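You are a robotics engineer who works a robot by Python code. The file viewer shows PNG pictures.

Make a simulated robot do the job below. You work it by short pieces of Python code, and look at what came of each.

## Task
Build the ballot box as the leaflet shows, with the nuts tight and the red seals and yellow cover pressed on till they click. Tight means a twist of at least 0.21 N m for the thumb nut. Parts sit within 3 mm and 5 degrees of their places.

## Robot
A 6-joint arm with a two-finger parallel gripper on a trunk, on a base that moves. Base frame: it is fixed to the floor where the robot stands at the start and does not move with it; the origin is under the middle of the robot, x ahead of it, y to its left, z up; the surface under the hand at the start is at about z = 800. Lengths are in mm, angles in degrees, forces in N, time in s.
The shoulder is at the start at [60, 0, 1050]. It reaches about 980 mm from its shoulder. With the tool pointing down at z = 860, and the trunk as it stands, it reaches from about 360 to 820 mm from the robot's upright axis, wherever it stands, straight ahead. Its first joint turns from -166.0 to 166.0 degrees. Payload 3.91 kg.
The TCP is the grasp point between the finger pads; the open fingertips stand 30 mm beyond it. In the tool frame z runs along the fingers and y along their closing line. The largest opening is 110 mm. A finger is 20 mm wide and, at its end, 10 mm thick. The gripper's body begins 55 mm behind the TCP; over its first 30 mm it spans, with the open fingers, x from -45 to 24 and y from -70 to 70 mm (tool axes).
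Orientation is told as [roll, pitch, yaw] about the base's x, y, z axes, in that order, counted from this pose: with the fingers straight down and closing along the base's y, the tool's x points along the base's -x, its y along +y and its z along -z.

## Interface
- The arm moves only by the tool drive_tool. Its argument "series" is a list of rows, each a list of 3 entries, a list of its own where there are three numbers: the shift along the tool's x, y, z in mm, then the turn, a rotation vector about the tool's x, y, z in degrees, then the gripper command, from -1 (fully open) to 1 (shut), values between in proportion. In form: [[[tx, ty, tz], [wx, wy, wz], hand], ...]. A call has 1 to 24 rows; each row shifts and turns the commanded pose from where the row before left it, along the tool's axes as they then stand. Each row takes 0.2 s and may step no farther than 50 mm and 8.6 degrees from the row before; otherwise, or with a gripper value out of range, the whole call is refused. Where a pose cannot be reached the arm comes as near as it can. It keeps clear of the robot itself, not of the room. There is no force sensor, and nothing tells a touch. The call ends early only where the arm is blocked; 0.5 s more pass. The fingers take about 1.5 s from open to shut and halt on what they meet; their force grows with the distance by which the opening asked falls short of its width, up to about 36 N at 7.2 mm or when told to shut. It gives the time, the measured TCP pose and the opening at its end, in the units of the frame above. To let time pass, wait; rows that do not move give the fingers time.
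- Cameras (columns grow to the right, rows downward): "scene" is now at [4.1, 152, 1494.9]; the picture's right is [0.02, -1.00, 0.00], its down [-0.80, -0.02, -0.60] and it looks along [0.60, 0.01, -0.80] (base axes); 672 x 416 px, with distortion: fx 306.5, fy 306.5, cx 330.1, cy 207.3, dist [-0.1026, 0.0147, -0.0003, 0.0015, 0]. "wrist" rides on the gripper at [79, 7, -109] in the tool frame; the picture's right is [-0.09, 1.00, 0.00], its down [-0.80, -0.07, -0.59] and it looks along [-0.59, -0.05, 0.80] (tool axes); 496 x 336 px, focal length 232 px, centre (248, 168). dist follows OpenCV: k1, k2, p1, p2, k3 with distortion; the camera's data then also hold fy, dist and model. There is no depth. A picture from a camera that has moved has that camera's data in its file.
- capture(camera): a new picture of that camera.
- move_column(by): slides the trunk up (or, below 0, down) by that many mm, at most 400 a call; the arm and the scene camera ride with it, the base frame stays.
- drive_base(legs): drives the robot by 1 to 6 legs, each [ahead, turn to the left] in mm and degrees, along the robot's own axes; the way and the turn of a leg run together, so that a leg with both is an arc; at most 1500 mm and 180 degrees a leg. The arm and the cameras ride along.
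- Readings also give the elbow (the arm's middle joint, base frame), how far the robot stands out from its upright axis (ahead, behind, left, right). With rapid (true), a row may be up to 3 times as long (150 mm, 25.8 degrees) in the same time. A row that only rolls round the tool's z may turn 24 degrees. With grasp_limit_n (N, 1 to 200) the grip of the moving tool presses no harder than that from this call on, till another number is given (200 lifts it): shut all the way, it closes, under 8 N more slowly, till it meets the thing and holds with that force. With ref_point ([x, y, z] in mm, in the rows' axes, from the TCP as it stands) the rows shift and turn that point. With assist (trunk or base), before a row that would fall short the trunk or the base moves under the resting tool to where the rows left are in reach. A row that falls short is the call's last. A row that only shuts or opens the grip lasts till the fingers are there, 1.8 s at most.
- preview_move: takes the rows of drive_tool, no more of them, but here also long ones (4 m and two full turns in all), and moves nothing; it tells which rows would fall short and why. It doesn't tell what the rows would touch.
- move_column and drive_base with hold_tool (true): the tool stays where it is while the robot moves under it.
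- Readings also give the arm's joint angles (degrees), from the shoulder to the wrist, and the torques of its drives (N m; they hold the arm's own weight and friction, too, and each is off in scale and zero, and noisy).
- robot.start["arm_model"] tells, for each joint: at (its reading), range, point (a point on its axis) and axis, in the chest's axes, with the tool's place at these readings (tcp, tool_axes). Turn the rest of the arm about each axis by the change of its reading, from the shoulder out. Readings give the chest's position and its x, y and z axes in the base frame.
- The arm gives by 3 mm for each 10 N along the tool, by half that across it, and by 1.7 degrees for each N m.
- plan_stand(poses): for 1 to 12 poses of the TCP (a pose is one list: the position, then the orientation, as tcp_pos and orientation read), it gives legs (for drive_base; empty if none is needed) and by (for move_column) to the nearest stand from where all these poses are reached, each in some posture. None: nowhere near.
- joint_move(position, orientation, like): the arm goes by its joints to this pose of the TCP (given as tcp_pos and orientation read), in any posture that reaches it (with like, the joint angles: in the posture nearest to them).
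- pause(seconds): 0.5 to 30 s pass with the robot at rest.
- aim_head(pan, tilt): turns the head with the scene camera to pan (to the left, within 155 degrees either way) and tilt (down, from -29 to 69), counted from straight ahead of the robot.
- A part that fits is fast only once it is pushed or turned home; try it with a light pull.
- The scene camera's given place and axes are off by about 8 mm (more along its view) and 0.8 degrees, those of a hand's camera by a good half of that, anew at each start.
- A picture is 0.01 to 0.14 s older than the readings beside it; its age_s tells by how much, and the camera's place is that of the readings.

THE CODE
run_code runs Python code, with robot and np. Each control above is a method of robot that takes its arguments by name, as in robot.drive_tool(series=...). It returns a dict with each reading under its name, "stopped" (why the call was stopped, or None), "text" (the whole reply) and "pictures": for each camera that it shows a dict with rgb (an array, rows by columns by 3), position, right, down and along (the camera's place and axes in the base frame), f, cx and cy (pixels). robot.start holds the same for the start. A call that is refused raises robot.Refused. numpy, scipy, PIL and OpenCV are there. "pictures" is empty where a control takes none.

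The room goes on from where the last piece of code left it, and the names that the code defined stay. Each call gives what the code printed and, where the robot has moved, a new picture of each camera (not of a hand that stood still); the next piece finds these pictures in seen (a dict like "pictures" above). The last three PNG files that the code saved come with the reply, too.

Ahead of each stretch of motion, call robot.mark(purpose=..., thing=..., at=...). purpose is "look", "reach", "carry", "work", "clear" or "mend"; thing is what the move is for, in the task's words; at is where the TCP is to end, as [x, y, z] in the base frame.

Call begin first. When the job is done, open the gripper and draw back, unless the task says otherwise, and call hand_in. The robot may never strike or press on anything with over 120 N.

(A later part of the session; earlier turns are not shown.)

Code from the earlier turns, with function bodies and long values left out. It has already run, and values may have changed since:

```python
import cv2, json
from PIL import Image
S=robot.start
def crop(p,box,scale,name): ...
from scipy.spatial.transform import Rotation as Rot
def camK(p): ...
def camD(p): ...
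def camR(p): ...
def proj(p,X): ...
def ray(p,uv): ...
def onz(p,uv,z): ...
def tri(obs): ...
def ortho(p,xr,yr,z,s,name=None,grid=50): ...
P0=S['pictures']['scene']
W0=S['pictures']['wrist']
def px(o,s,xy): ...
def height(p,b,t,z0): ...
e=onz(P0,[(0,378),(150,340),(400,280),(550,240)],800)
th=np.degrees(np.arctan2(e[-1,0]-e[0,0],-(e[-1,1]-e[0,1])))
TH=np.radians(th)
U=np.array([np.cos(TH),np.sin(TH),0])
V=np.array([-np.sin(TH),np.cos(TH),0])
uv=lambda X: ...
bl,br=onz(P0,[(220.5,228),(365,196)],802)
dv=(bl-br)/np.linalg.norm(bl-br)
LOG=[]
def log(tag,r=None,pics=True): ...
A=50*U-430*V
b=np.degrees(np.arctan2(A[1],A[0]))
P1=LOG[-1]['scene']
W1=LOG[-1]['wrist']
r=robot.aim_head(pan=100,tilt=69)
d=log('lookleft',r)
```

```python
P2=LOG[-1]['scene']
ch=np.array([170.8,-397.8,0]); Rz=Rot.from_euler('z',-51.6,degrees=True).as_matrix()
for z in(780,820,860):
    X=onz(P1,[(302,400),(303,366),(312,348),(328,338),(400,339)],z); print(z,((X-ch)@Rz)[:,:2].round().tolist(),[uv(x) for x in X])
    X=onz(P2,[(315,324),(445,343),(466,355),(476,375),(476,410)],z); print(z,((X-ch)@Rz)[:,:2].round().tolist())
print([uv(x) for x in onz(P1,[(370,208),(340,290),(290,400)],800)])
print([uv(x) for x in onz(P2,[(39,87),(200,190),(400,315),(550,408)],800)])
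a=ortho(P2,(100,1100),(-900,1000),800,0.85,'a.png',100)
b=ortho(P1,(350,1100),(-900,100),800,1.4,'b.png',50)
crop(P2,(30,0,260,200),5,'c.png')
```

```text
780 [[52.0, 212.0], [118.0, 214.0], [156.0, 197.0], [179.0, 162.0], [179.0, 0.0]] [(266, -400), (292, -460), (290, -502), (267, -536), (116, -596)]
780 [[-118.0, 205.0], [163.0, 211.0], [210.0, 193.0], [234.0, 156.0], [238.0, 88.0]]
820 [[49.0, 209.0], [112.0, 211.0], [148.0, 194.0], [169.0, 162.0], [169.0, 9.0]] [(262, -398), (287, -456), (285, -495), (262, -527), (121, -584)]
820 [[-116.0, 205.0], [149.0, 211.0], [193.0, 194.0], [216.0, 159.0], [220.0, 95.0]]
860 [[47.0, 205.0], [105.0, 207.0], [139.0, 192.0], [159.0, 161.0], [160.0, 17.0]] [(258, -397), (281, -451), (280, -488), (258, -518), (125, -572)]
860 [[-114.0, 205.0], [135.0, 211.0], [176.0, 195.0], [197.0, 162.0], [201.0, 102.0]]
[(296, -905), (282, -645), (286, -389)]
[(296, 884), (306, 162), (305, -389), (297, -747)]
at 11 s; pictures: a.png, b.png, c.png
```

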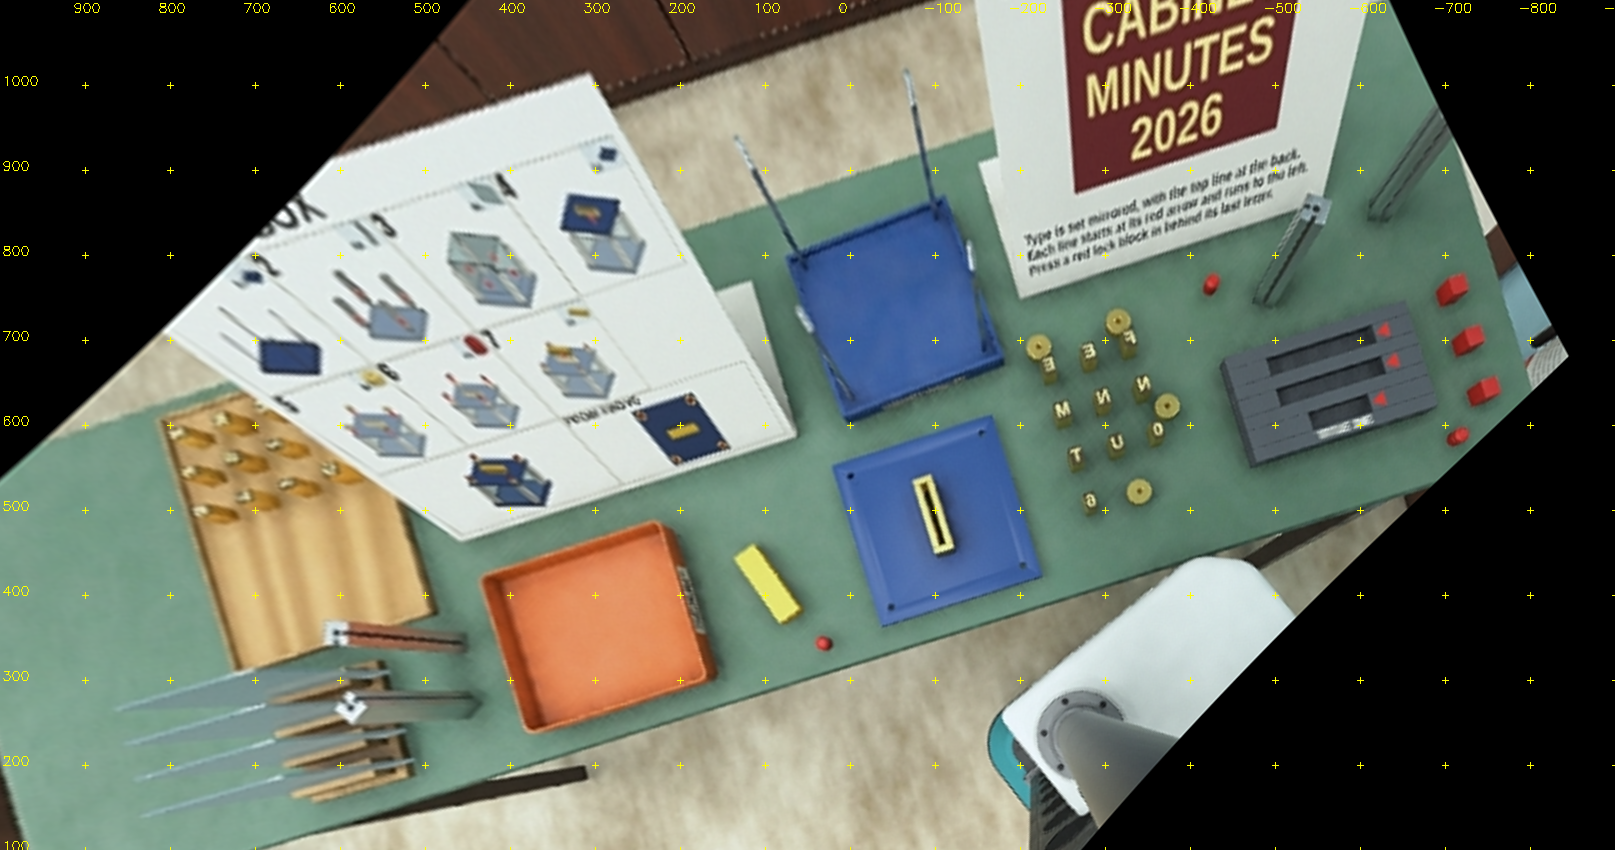

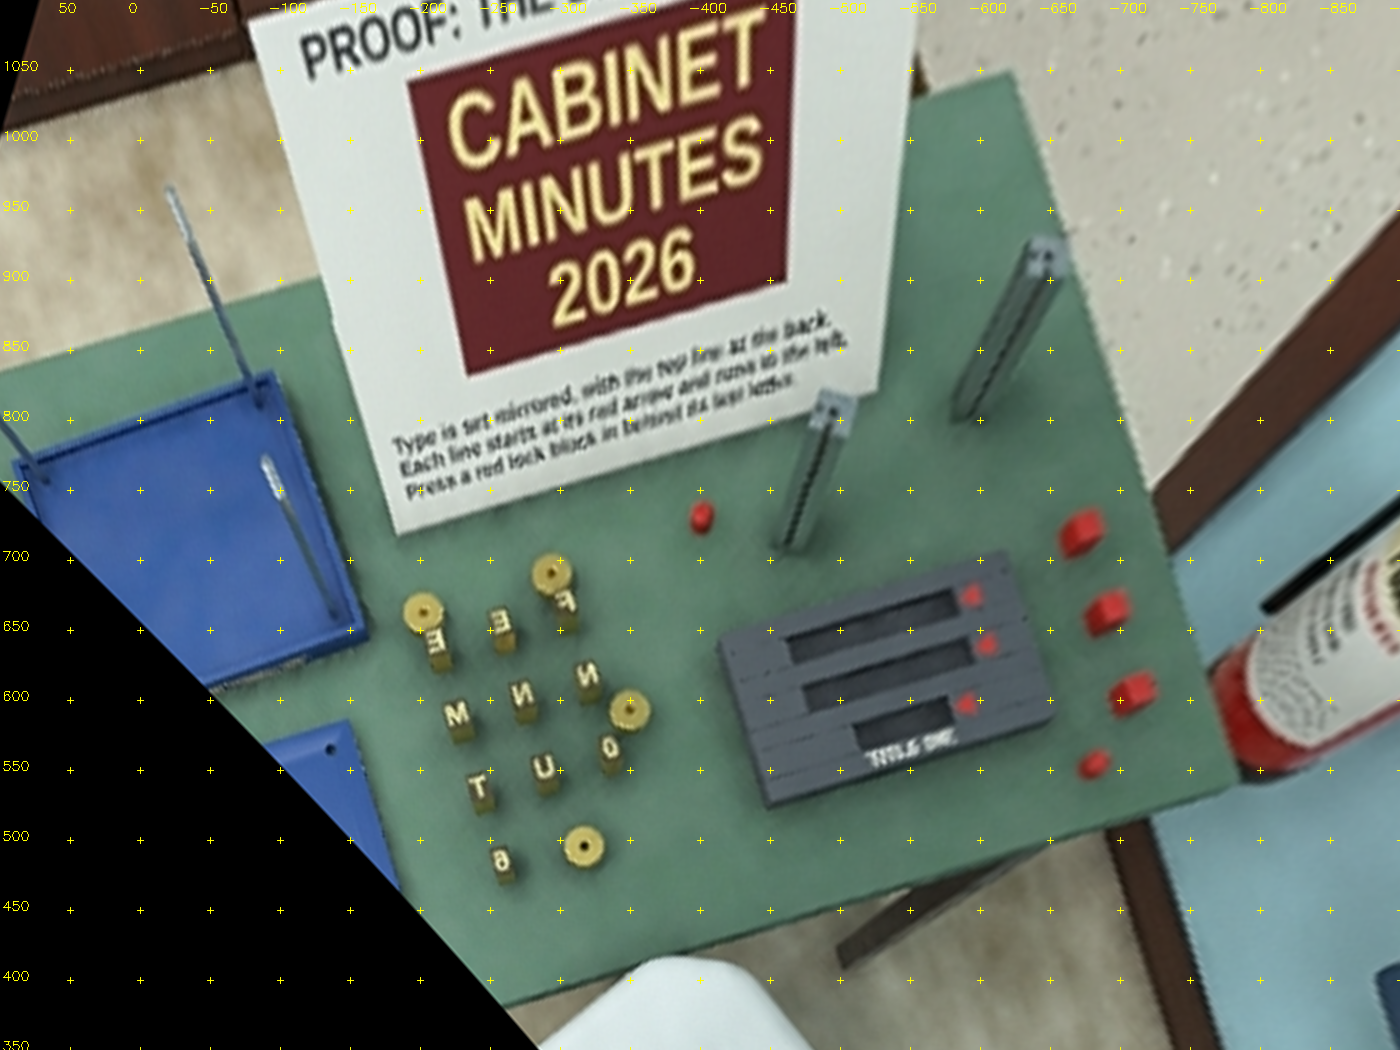

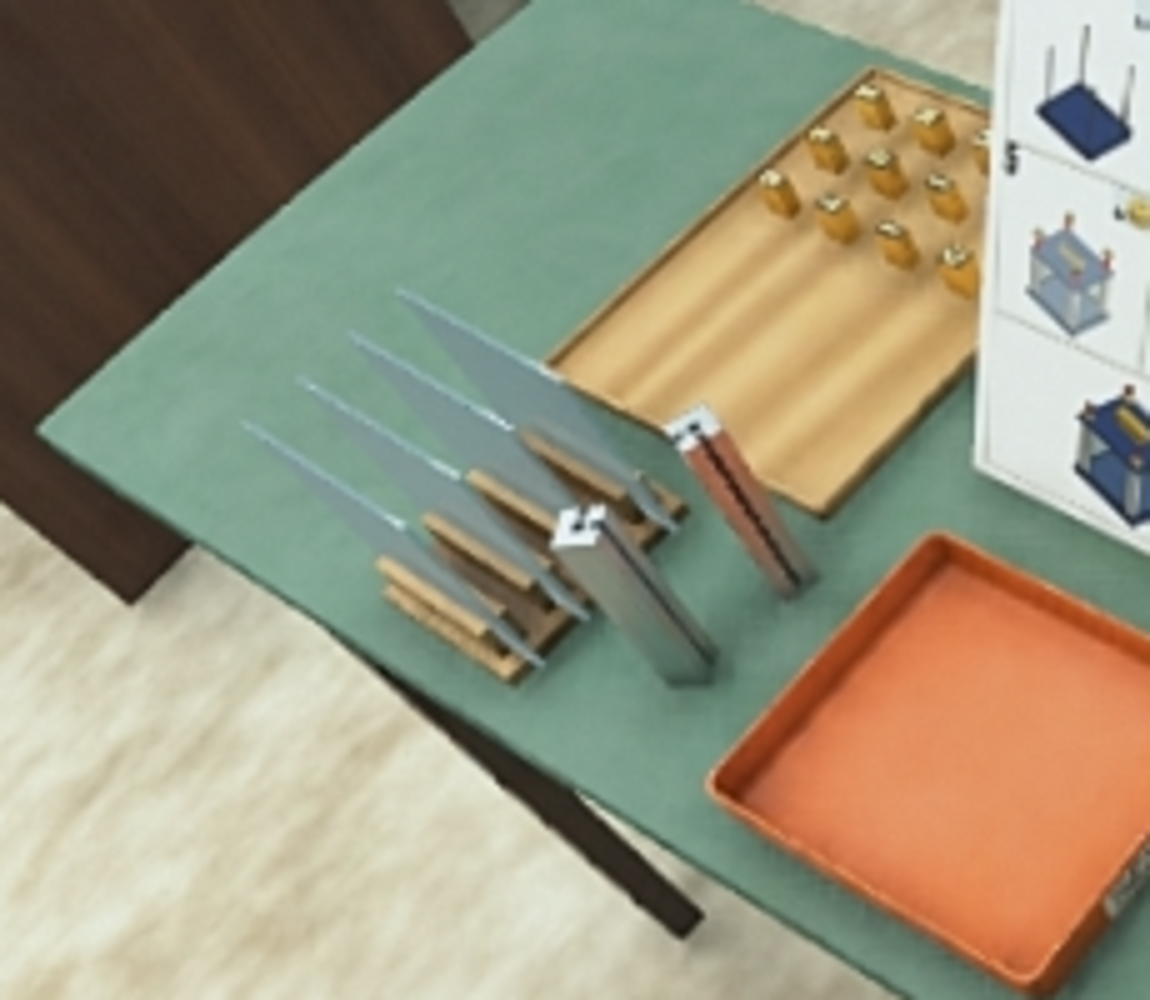

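```python
def redblobs(p):
    im=p['rgb'].astype(int); r,g,b=im[...,0],im[...,1],im[...,2]
    m=((r>90)&(r>2.2*g)&(r>1.9*b)).astype(np.uint8)
    n,l,st,c=cv2.connectedComponentsWithStats(m)
    out=[]
    for i in range(1,n):
        if 3<st[i,4]<200:
            X=onz(p,c[i],808)[0]; u_,v_=uv(X)
            if 270<u_<900 and -950<v_<950: out.append((c[i].round(1).tolist(),int(st[i,4]),(u_,v_)))
    return out
for p in(P0,P1,P2): print(redblobs(p))
crop(P0,(0,160,230,390),5,'a.png')
crop(P2,(330,60,520,220),6,'b.png')
crop(P2,(215,0,405,165),6,'c.png')
```

```text
[([466.7, 105.0], 84, (895, -641)), ([278.1, 152.7], 9, (811, 113)), ([507.0, 159.0], 13, (590, -612)), ([583.6, 163.1], 36, (505, -880)), ([596.5, 175.7], 42, (445, -881)), ([610.0, 188.7], 42, (385, -884)), ([382.0, 271.9], 26, (326, -62))]
[([361.6, 199.0], 165, (327, -920)), ([298.0, 200.4], 48, (493, -843)), ([316.8, 206.3], 49, (434, -845)), ([336.6, 213.0], 54, (374, -846)), ([290.5, 225.5], 4, (473, -758)), ([344.9, 228.9], 22, (334, -806)), ([302.2, 229.8], 6, (437, -758)), ([310.3, 242.0], 7, (401, -733)), ([173.2, 244.6], 5, (732, -579)), ([222.0, 262.2], 24, (581, -590))]
[([291.0, 56.0], 11, (784, 218)), ([613.5, 188.5], 4, (868, -741)), ([570.9, 200.5], 23, (766, -641)), ([283.1, 226.7], 24, (336, -70)), ([546.9, 249.6], 36, (608, -622)), ([602.1, 330.5], 15, (499, -799)), ([638.7, 340.8], 132, (522, -888)), ([597.6, 346.6], 16, (461, -799)), ([582.1, 356.7], 18, (424, -772)), ([632.7, 367.3], 143, (460, -889)), ([625.9, 395.2], 151, (398, -889)), ([602.7, 404.4], 65, (356, -846))]
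at 11 s; pictures: a.png, b.png, c.png
```

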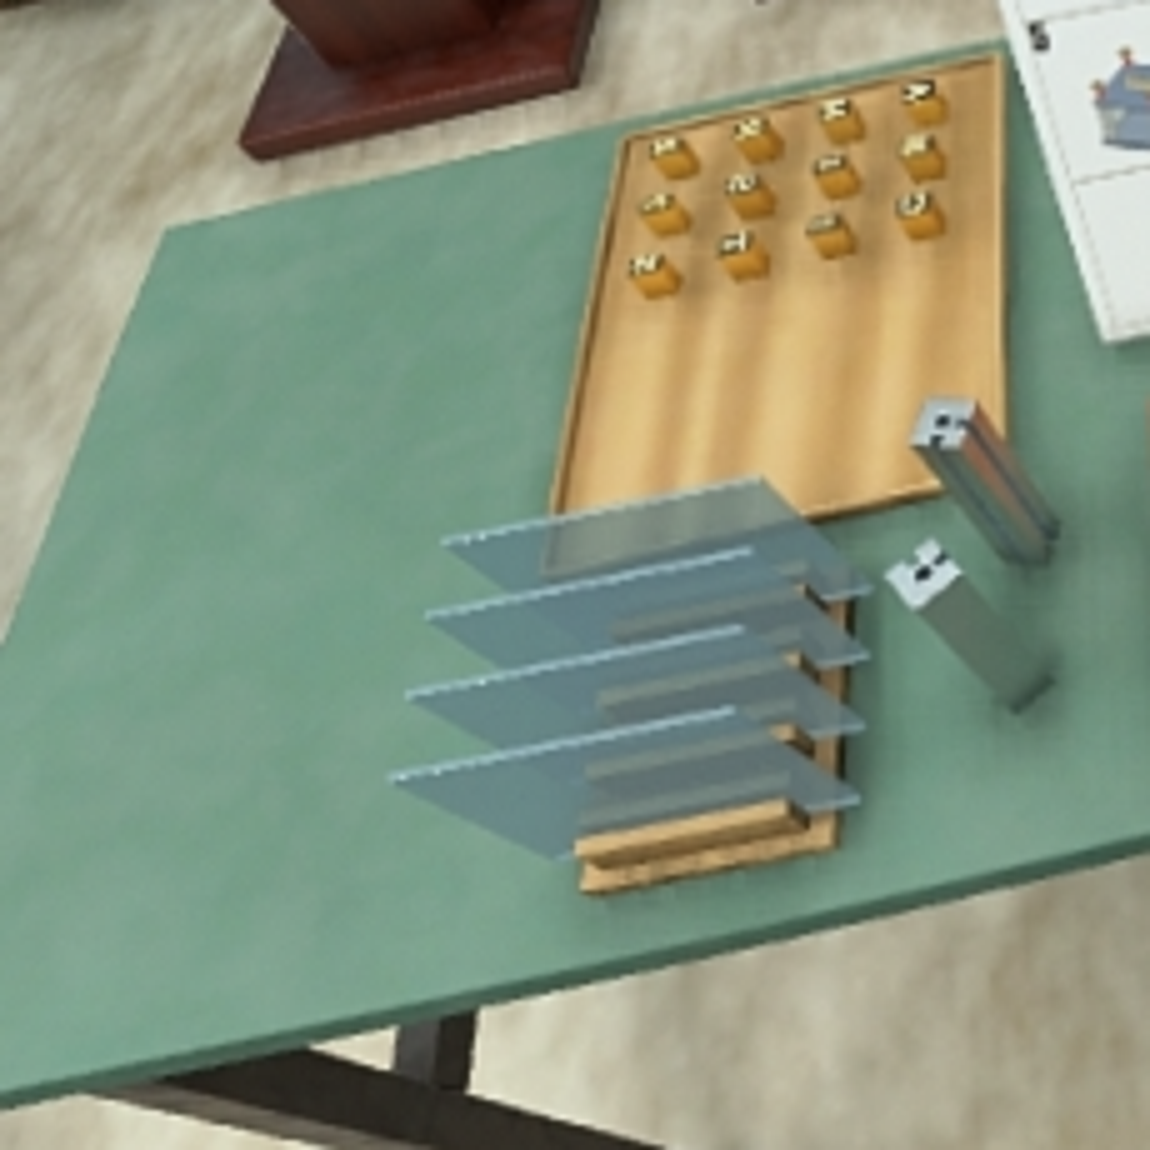

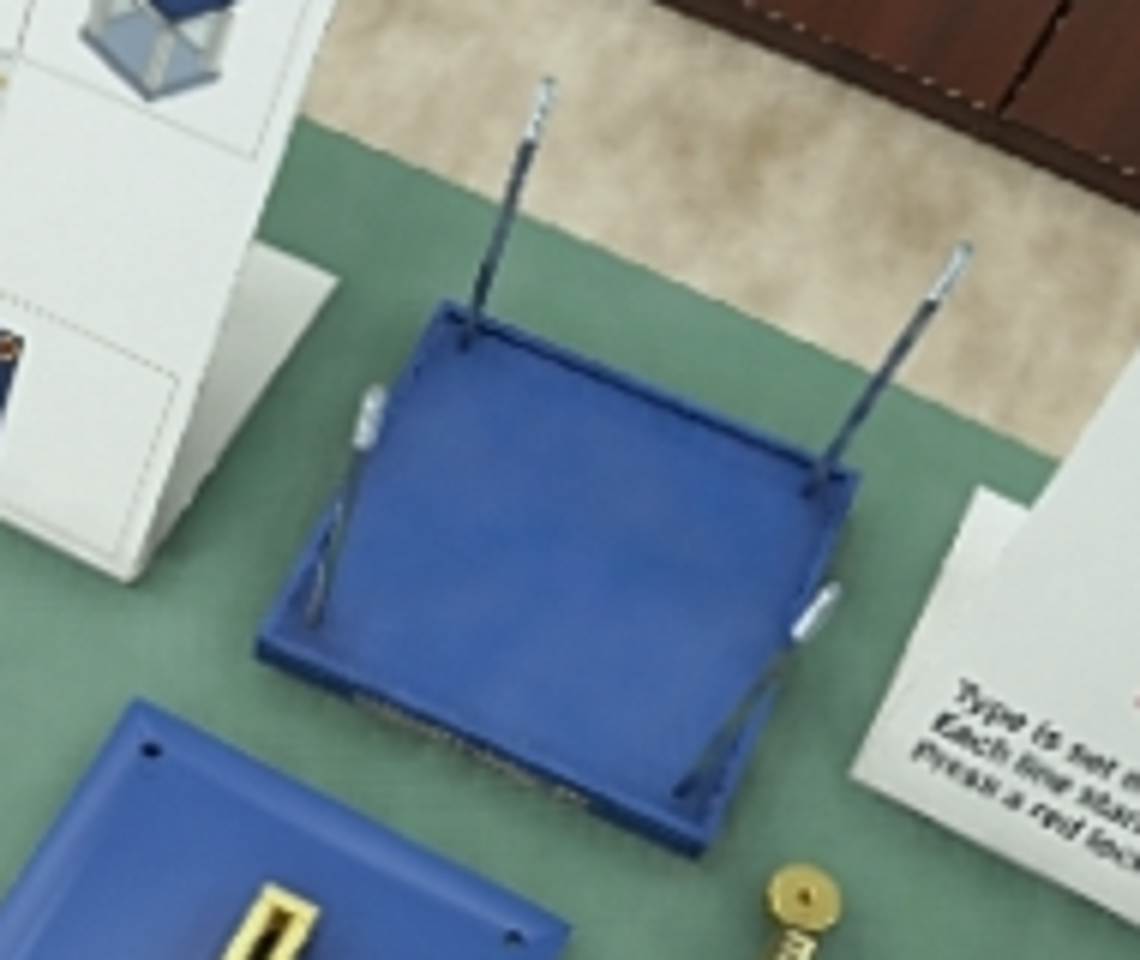

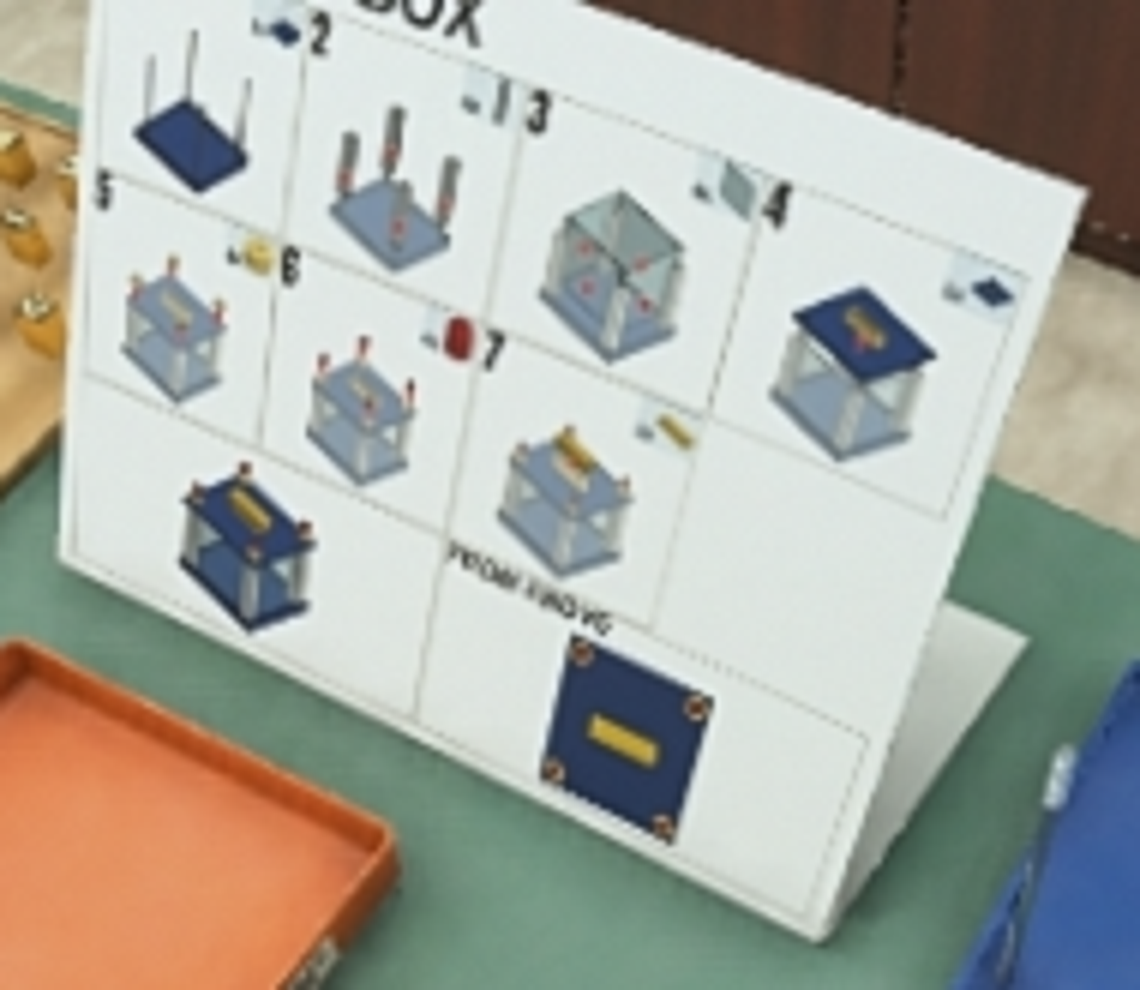

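```python
robot.mark(purpose='mend',thing='stand for the corner posts')
r=robot.drive_base(legs=[[-55,0],[-50,20],[58,48.3]])
print(r['text'])
r=robot.aim_head(pan=-5,tilt=55)
d=log('A2',r)
print(uv(np.array(r['chest position'])))
for n in('scene','wrist'): print({k:v for k,v in d[n].items() if k!='rgb'})
```

```text
t: 12.5
tcp_pos: [330.1, -787.5, 1128.4]
orientation: [0.1, 0.1, -51.8]
finger_gap: 109.9
joint angles: [18.4, -2.9, 0.0, 117.2, 0.1, 65.7, -18.4]
joint torques: [0.19, -8.62, 0.04, -7.32, -0.08, 0.02, -0.12]
elbow: [211.2, -458.5, 1451.2]
trunk travel left (down, up): [-475.0, 135.0]
robot x, y, heading: [167.2, -393.1, -51.7]
stands out: [462.0, 260.0, 263.0, 263.0]
chest position: [168.5, -393.7, 1050.8]
chest axes: [[0.6189, -0.7854, 0.0], [0.7854, 0.6189, 0.0], [0.0, 0.0, 1.0]]
head pan, tilt: [99.9, 68.8]
stopped in leg 1: the robot was blocked; the commanded pose is now the measured one
(49, -425)
{'position': array([ 281.4, -305. , 1492.1]), 'right': array([-0.8354, -0.5496,  0.    ]), 'down': array([-0.4508,  0.6852, -0.5721]), 'along': array([ 0.3144, -0.478 , -0.8202]), 'f': 306.5, 'cx': 330.1, 'cy': 207.3, 'fy': 306.5, 'dist': array([-0.1026,  0.0147, -0.0003,  0.0015,  0.    ]), 'model': 'radial', 'age_s': 0.124}
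{'position': array([ 287.3, -721.1, 1236. ]), 'right': array([0.8375, 0.5464, 0.0035]), 'down': array([ 0.4377, -0.6747,  0.5945]), 'along': array([ 0.3271, -0.4963, -0.8041]), 'f': 232.4, 'cx': 248.0, 'cy': 168.0, 'age_s': 0.115}
at 15 s; pictures: scene, wrist
```

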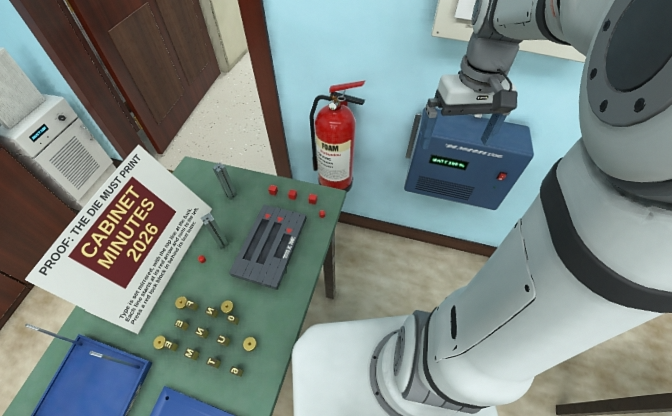

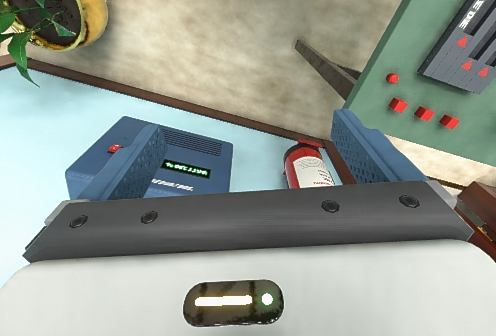

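```python
robot.mark(purpose='look',thing='floor behind the robot')
r=robot.aim_head(pan=-150,tilt=60)
print(r['text'])
d=log('backR',r); P3=d['scene']
crop(P3,(0,0,672,416),2,'a.png')
r=robot.aim_head(pan=155,tilt=60)
d=log('backL',r); P4=d['scene']
crop(P4,(0,0,672,416),2,'b.png')
```

```text
t: 17.4
tcp_pos: [330.1, -787.5, 1128.2]
orientation: [0.1, 0.1, -51.8]
finger_gap: 109.9
joint angles: [18.4, -2.9, 0.0, 117.3, 0.1, 65.7, -18.4]
joint torques: [-0.02, -8.76, -0.07, -7.44, -0.02, 0.04, 0.03]
elbow: [211.2, -458.5, 1451.2]
trunk travel left (down, up): [-475.0, 135.0]
robot x, y, heading: [167.2, -393.1, -51.7]
stands out: [462.0, 260.0, 263.0, 263.0]
chest position: [168.5, -393.7, 1050.8]
chest axes: [[0.6189, -0.7854, 0.0], [0.7854, 0.6189, 0.0], [0.0, 0.0, 1.0]]
head pan, tilt: [-150.0, 60.0]
at 22 s; pictures: scene, wrist, a.png, b.png
```

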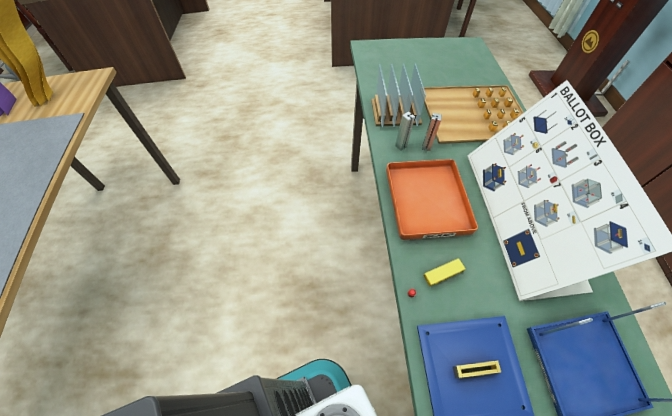

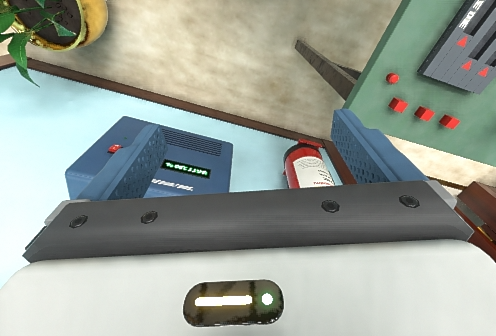

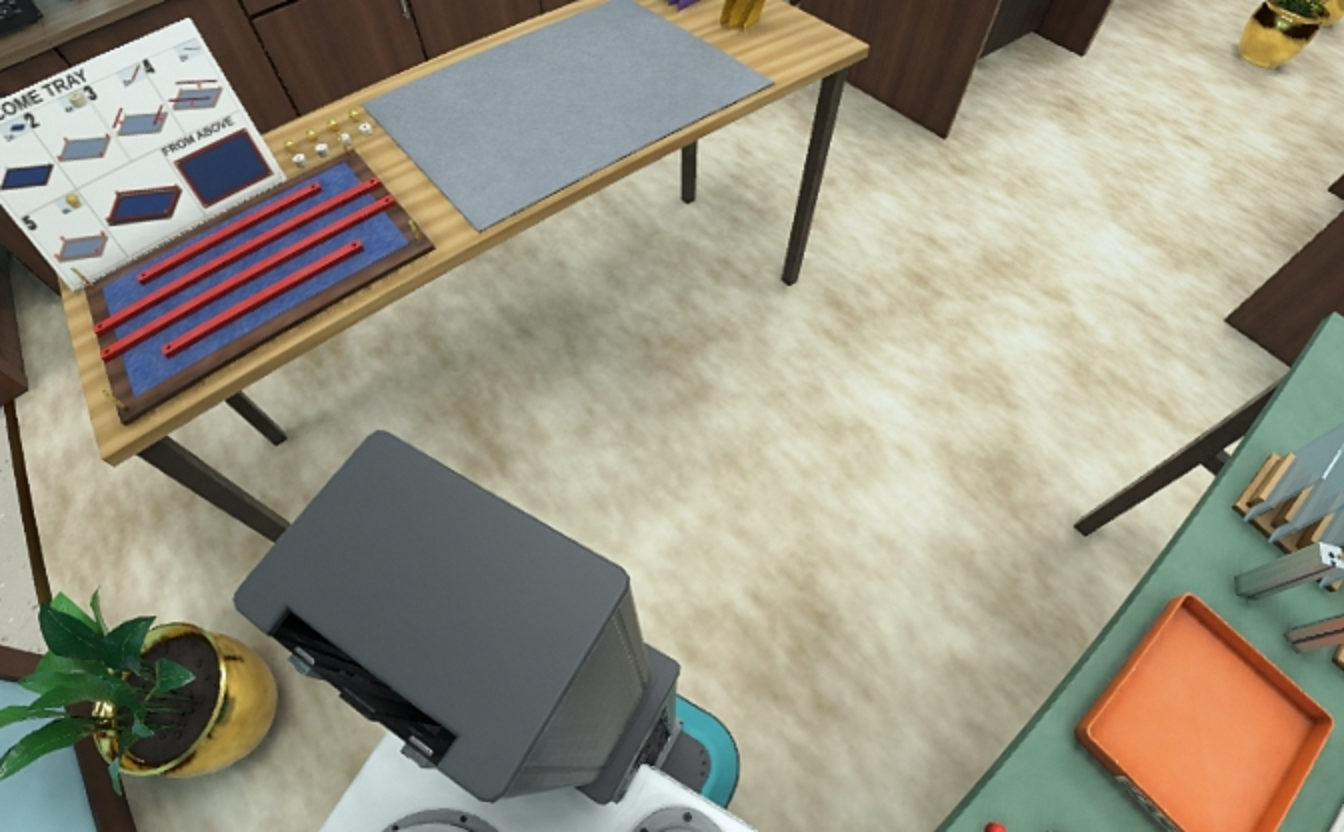

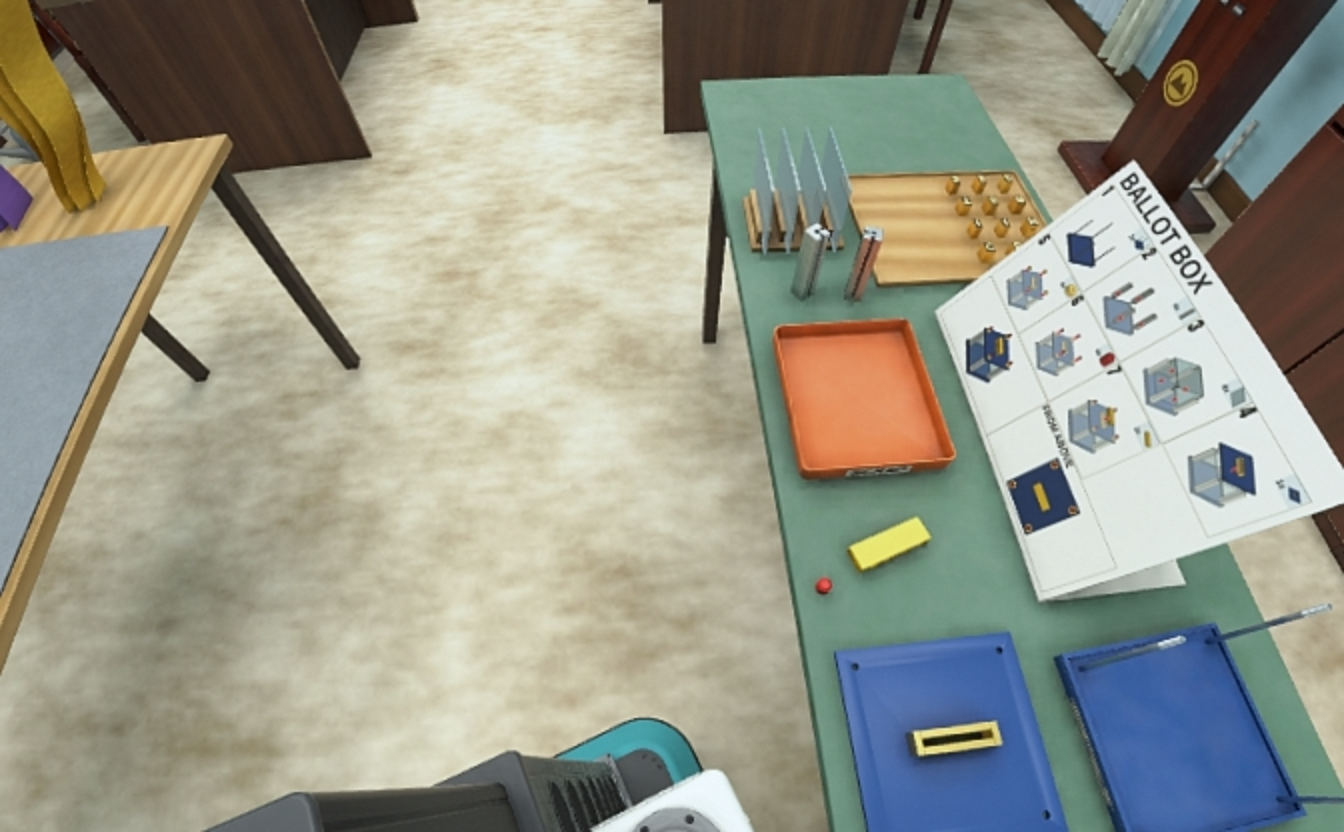

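```python
PA=[d for d in LOG if d['tag']=='A2'][0]['scene']
crop(PA,(255,300,355,416),9,'a.png')
crop(P1,(265,310,365,416),9,'b.png')
crop(P2,(400,320,540,416),8,'c.png')
```

```text
at 22 s; pictures: a.png, b.png, c.png
```

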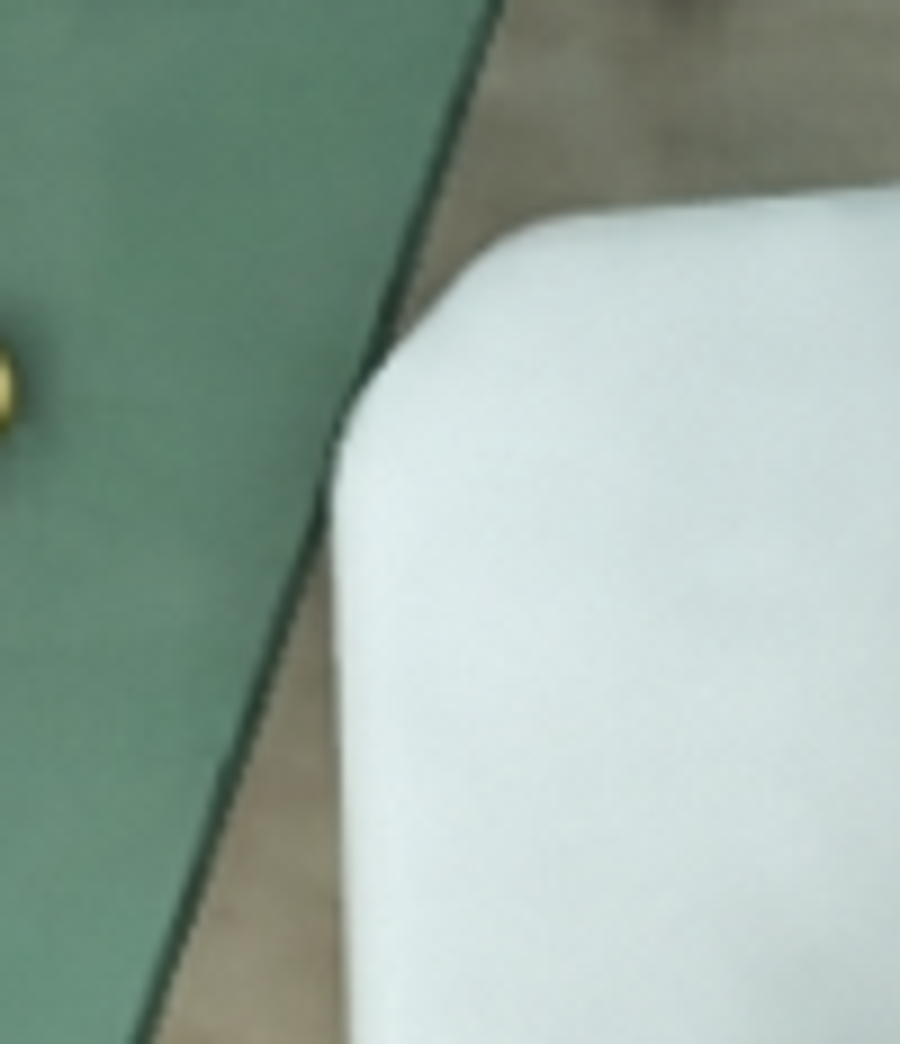

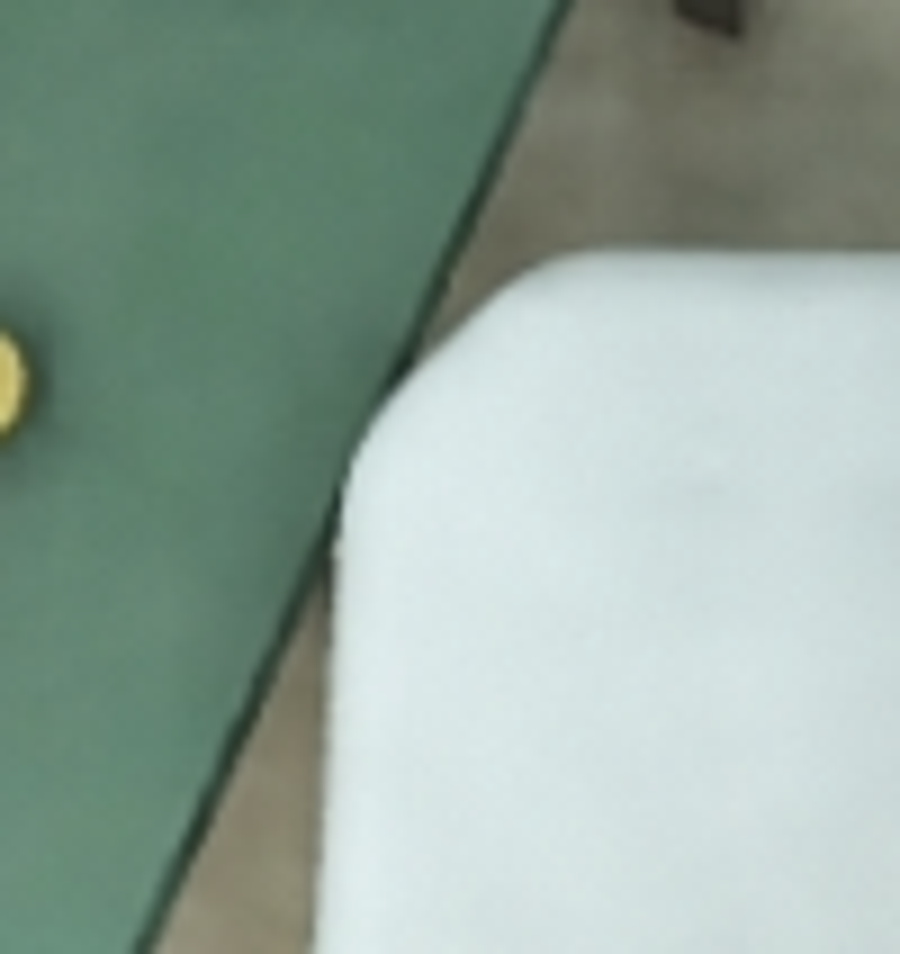

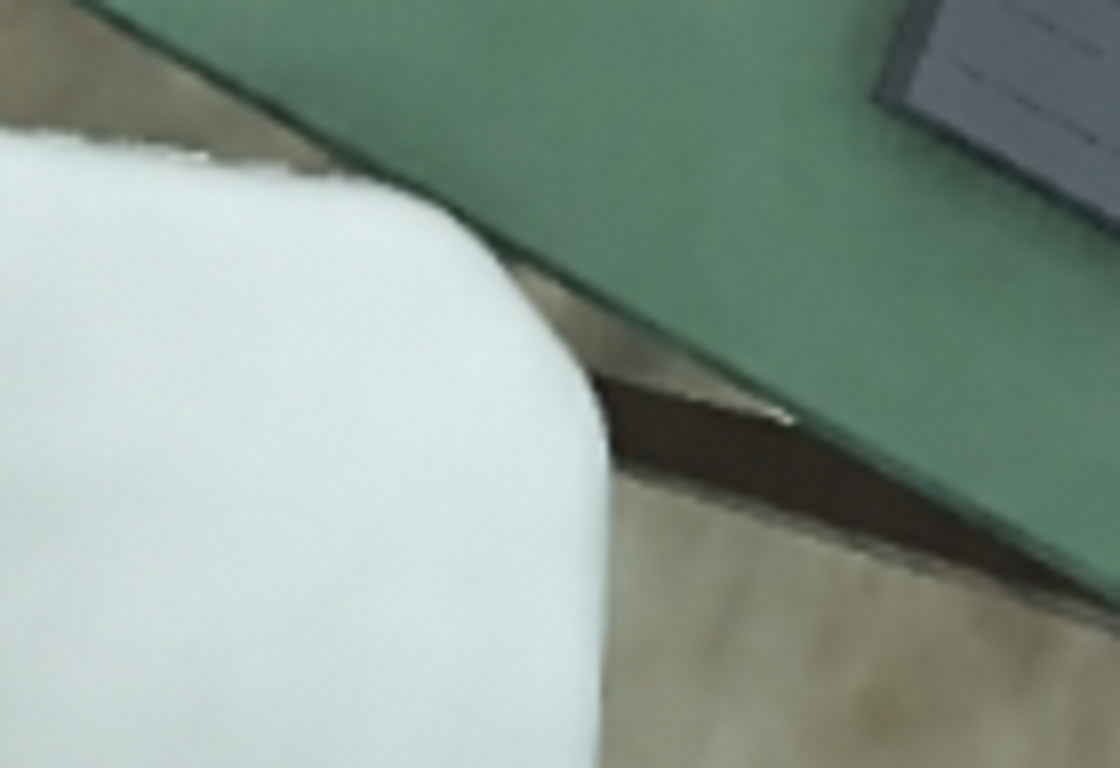

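```python
robot.mark(purpose='mend',thing='stand for the corner posts')
r=robot.drive_base(legs=[[0,-7],[-55,0],[-60,20]])
print(r['text']); print(uv(np.array(r['chest position'])))
if not r['stopped']:
    ax=r['chest axes'][0]; h=np.degrees(np.arctan2(ax[1],ax[0]))
    r=robot.drive_base(legs=[[0,16.6-h-28],[48,28]])
    print(r['text']); print(uv(np.array(r['chest position'])))
r=robot.aim_head(pan=-10,tilt=55)
d=log('A3',r)
```

```text
t: 25.0
tcp_pos: [345.4, -649.8, 1128.8]
orientation: [0.1, 0.0, -39.5]
finger_gap: 109.9
joint angles: [18.4, -2.9, 0.0, 117.2, 0.1, 65.8, -18.4]
joint torques: [0.21, -8.85, -0.08, -7.35, -0.1, 0.09, 0.05]
elbow: [157.9, -350.2, 1453.1]
trunk travel left (down, up): [-475.0, 135.0]
robot x, y, heading: [102.3, -299.8, -39.4]
stands out: [463.0, 260.0, 270.0, 263.0]
chest position: [101.8, -296.6, 1050.3]
chest axes: [[0.7721, -0.6356, -0.0003], [0.6356, 0.7721, -0.0001], [0.0003, -0.0001, 1.0]]
head pan, tilt: [154.7, 60.0]
(13, -313)
t: 28.6
tcp_pos: [580.4, -303.3, 1128.9]
orientation: [0.0, 0.2, 15.8]
finger_gap: 109.9
joint angles: [18.3, -2.8, 0.0, 117.1, 0.0, 65.9, -18.3]
joint torques: [-0.01, -8.98, 0.12, -7.49, -0.1, 0.03, 0.02]
elbow: [225.1, -287.3, 1448.3]
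trunk travel left (down, up): [-475.0, 135.0]
robot x, y, heading: [154.7, -305.2, 15.7]
stands out: [463.0, 260.0, 270.0, 263.0]
chest position: [152.5, -303.5, 1049.7]
chest axes: [[0.9622, 0.2723, -0.0002], [-0.2723, 0.9622, -0.0002], [0.0001, 0.0003, 1.0]]
head pan, tilt: [154.7, 60.0]
(59, -334)
at 32 s; pictures: scene, wrist
```

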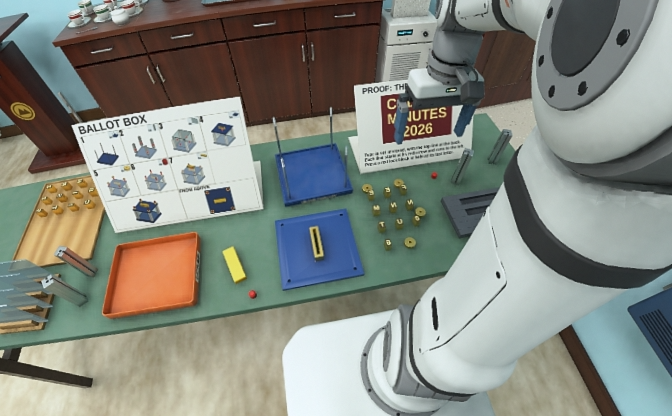

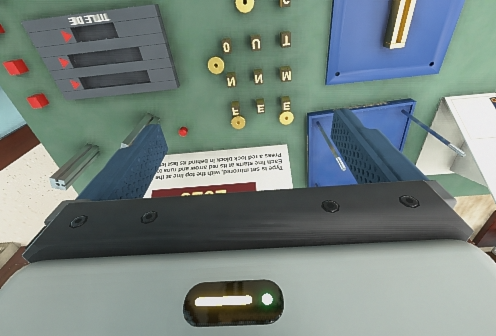

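```python
PA3=LOG[-1]['scene']; WA3=LOG[-1]['wrist']
def blob(p,uv0,kind,rad=4,it=4):
    im=p['rgb'].astype(float)
    if kind=='dark': F=-im.sum(2)
    elif kind=='darkb': F=-im[...,2]
    elif kind=='red': F=im[...,0]-im[...,1]
    elif kind=='bright': F=im.sum(2)
    c=np.array(uv0,float); H,W=F.shape
    yy,xx=np.mgrid[:H,:W]
    for i in range(it):
        rr=np.hypot(xx-c[0],yy-c[1]); m=rr<=rad; ring=(rr>rad*0.8)&(rr<=rad*1.1+.5)
        bg=np.median(F[ring]); pk=F[m].max()
        w=np.clip(F-bg-0.25*(pk-bg),0,None)*m
        if w.sum()<=0: break
        c=np.array([(w*xx).sum(),(w*yy).sum()])/w.sum()
    return c
IM={'P0':P0,'P1':P1,'P2':P2,'PA':PA,'P4':P4,'PA3':PA3,'W0':W0,'W1':W1,'WA3':WA3}
man={
'P0':{'n1':(507.3,215.3),'n2':(507,189.5),'n3':(480,166.7),'hFL':(388.7,208.7),'hFR':(439,196.5),'hNR':(467.6,241),'hNL':(412.3,256.7),'s1':(382,272),'s2':(507,159),'c1':(583.6,163.1),'c2':(596.5,175.7)},
'P1':{k:px((140,150),4.5,v) for k,v in {'n1':(545,911),'n2':(461,732),'n3':(261,689),'n4':(149,858),'hFR':(155,1113),'s2':(370,506),'s3':(924,355),'c1':(713,228),'c2':(798,255),'c3':(887,285)}.items()},
'P2':{k:px((0,0),2,v) for k,v in {'n1':(911,592),'n2':(990,551),'n3':(1002,458),'n4':(927,419),'hFL':(710,369),'hFR':(832,433),'hNR':(768,553),'hNL':(640,480),'s1':(568,454),'s2':(1094,500),'s3':(1206,810),'c1':(1278,682),'c2':(1266,735),'c3':(1252,791)}.items()},
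'P4':{k:px((0,0),2,v) for k,v in {'hNL':(855,666),'hFL':(999,650),'hFR':(1048,814),'s1':(823,586)}.items()},
'PA3':{'n1':(410,243),'n2':(421,212),'n3':(398,183),'n4':(367,187),'hFL':(282,222),'hFR':(343,215),'hNR':(356,268),'hNL':(285,279),'s1':(252.5,294),'s2':(433.5,175)},
'W0':{k:px((0,0),3,v) for k,v in {'n1':(448,357),'n3':(555,575),'n4':(660,543),'hFL':(959,349),'hFR':(733,428),'hNR':(629,205),'hNL':(898,87),'c1':(137,627),'c2':(77,578)}.items()},
'WA3':{'n2':(215.5,65),'n3':(238,122),'n4':(286,118),'hFR':(337,73),'hFL':(431,64),'s2':(183,131.5),'c1':(38,101),'c2':(15,67)},
'W1':{'s3':(392,75),'c3':(398,102),'c2':(423,111),'c1':(449,119)}}
OBS={}
tiles=[]
for n,dd in man.items():
    for k,q in dd.items():
        kind={'n':'dark','h':'darkb','s':'red','c':'red'}[k[0]]
        rad={'n':2.6,'h':4,'s':8,'c':13}[k[0]]
        if k[0]=='c' and n in('P0','P1'): rad=9
        c=blob(IM[n],q,kind,rad); OBS[(n,k)]=c
        M=np.array([[1/5,0,c[0]-12],[0,1/5,c[1]-12]])
        t=cv2.warpAffine(IM[n]['rgb'],M,(120,120),flags=cv2.INTER_CUBIC|cv2.WARP_INVERSE_MAP)
        cv2.drawMarker(t,(60,60),(0,255,255),cv2.MARKER_CROSS,8,1); cv2.putText(t,n+' '+k,(2,12),0,.4,(255,255,255),1); tiles.append(t)
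def mosaic(tiles,nc,name):
    tiles=list(tiles)
    while len(tiles)%nc: tiles.append(np.zeros_like(tiles[0]))
    Image.fromarray(np.vstack([np.hstack(tiles[i:i+nc]) for i in range(0,len(tiles),nc)])).save(name)
mosaic(tiles,12,'a.png')
crop(WA3,(0,0,496,210),3.2,'b.png')
```

```text
at 32 s; pictures: a.png, b.png
```

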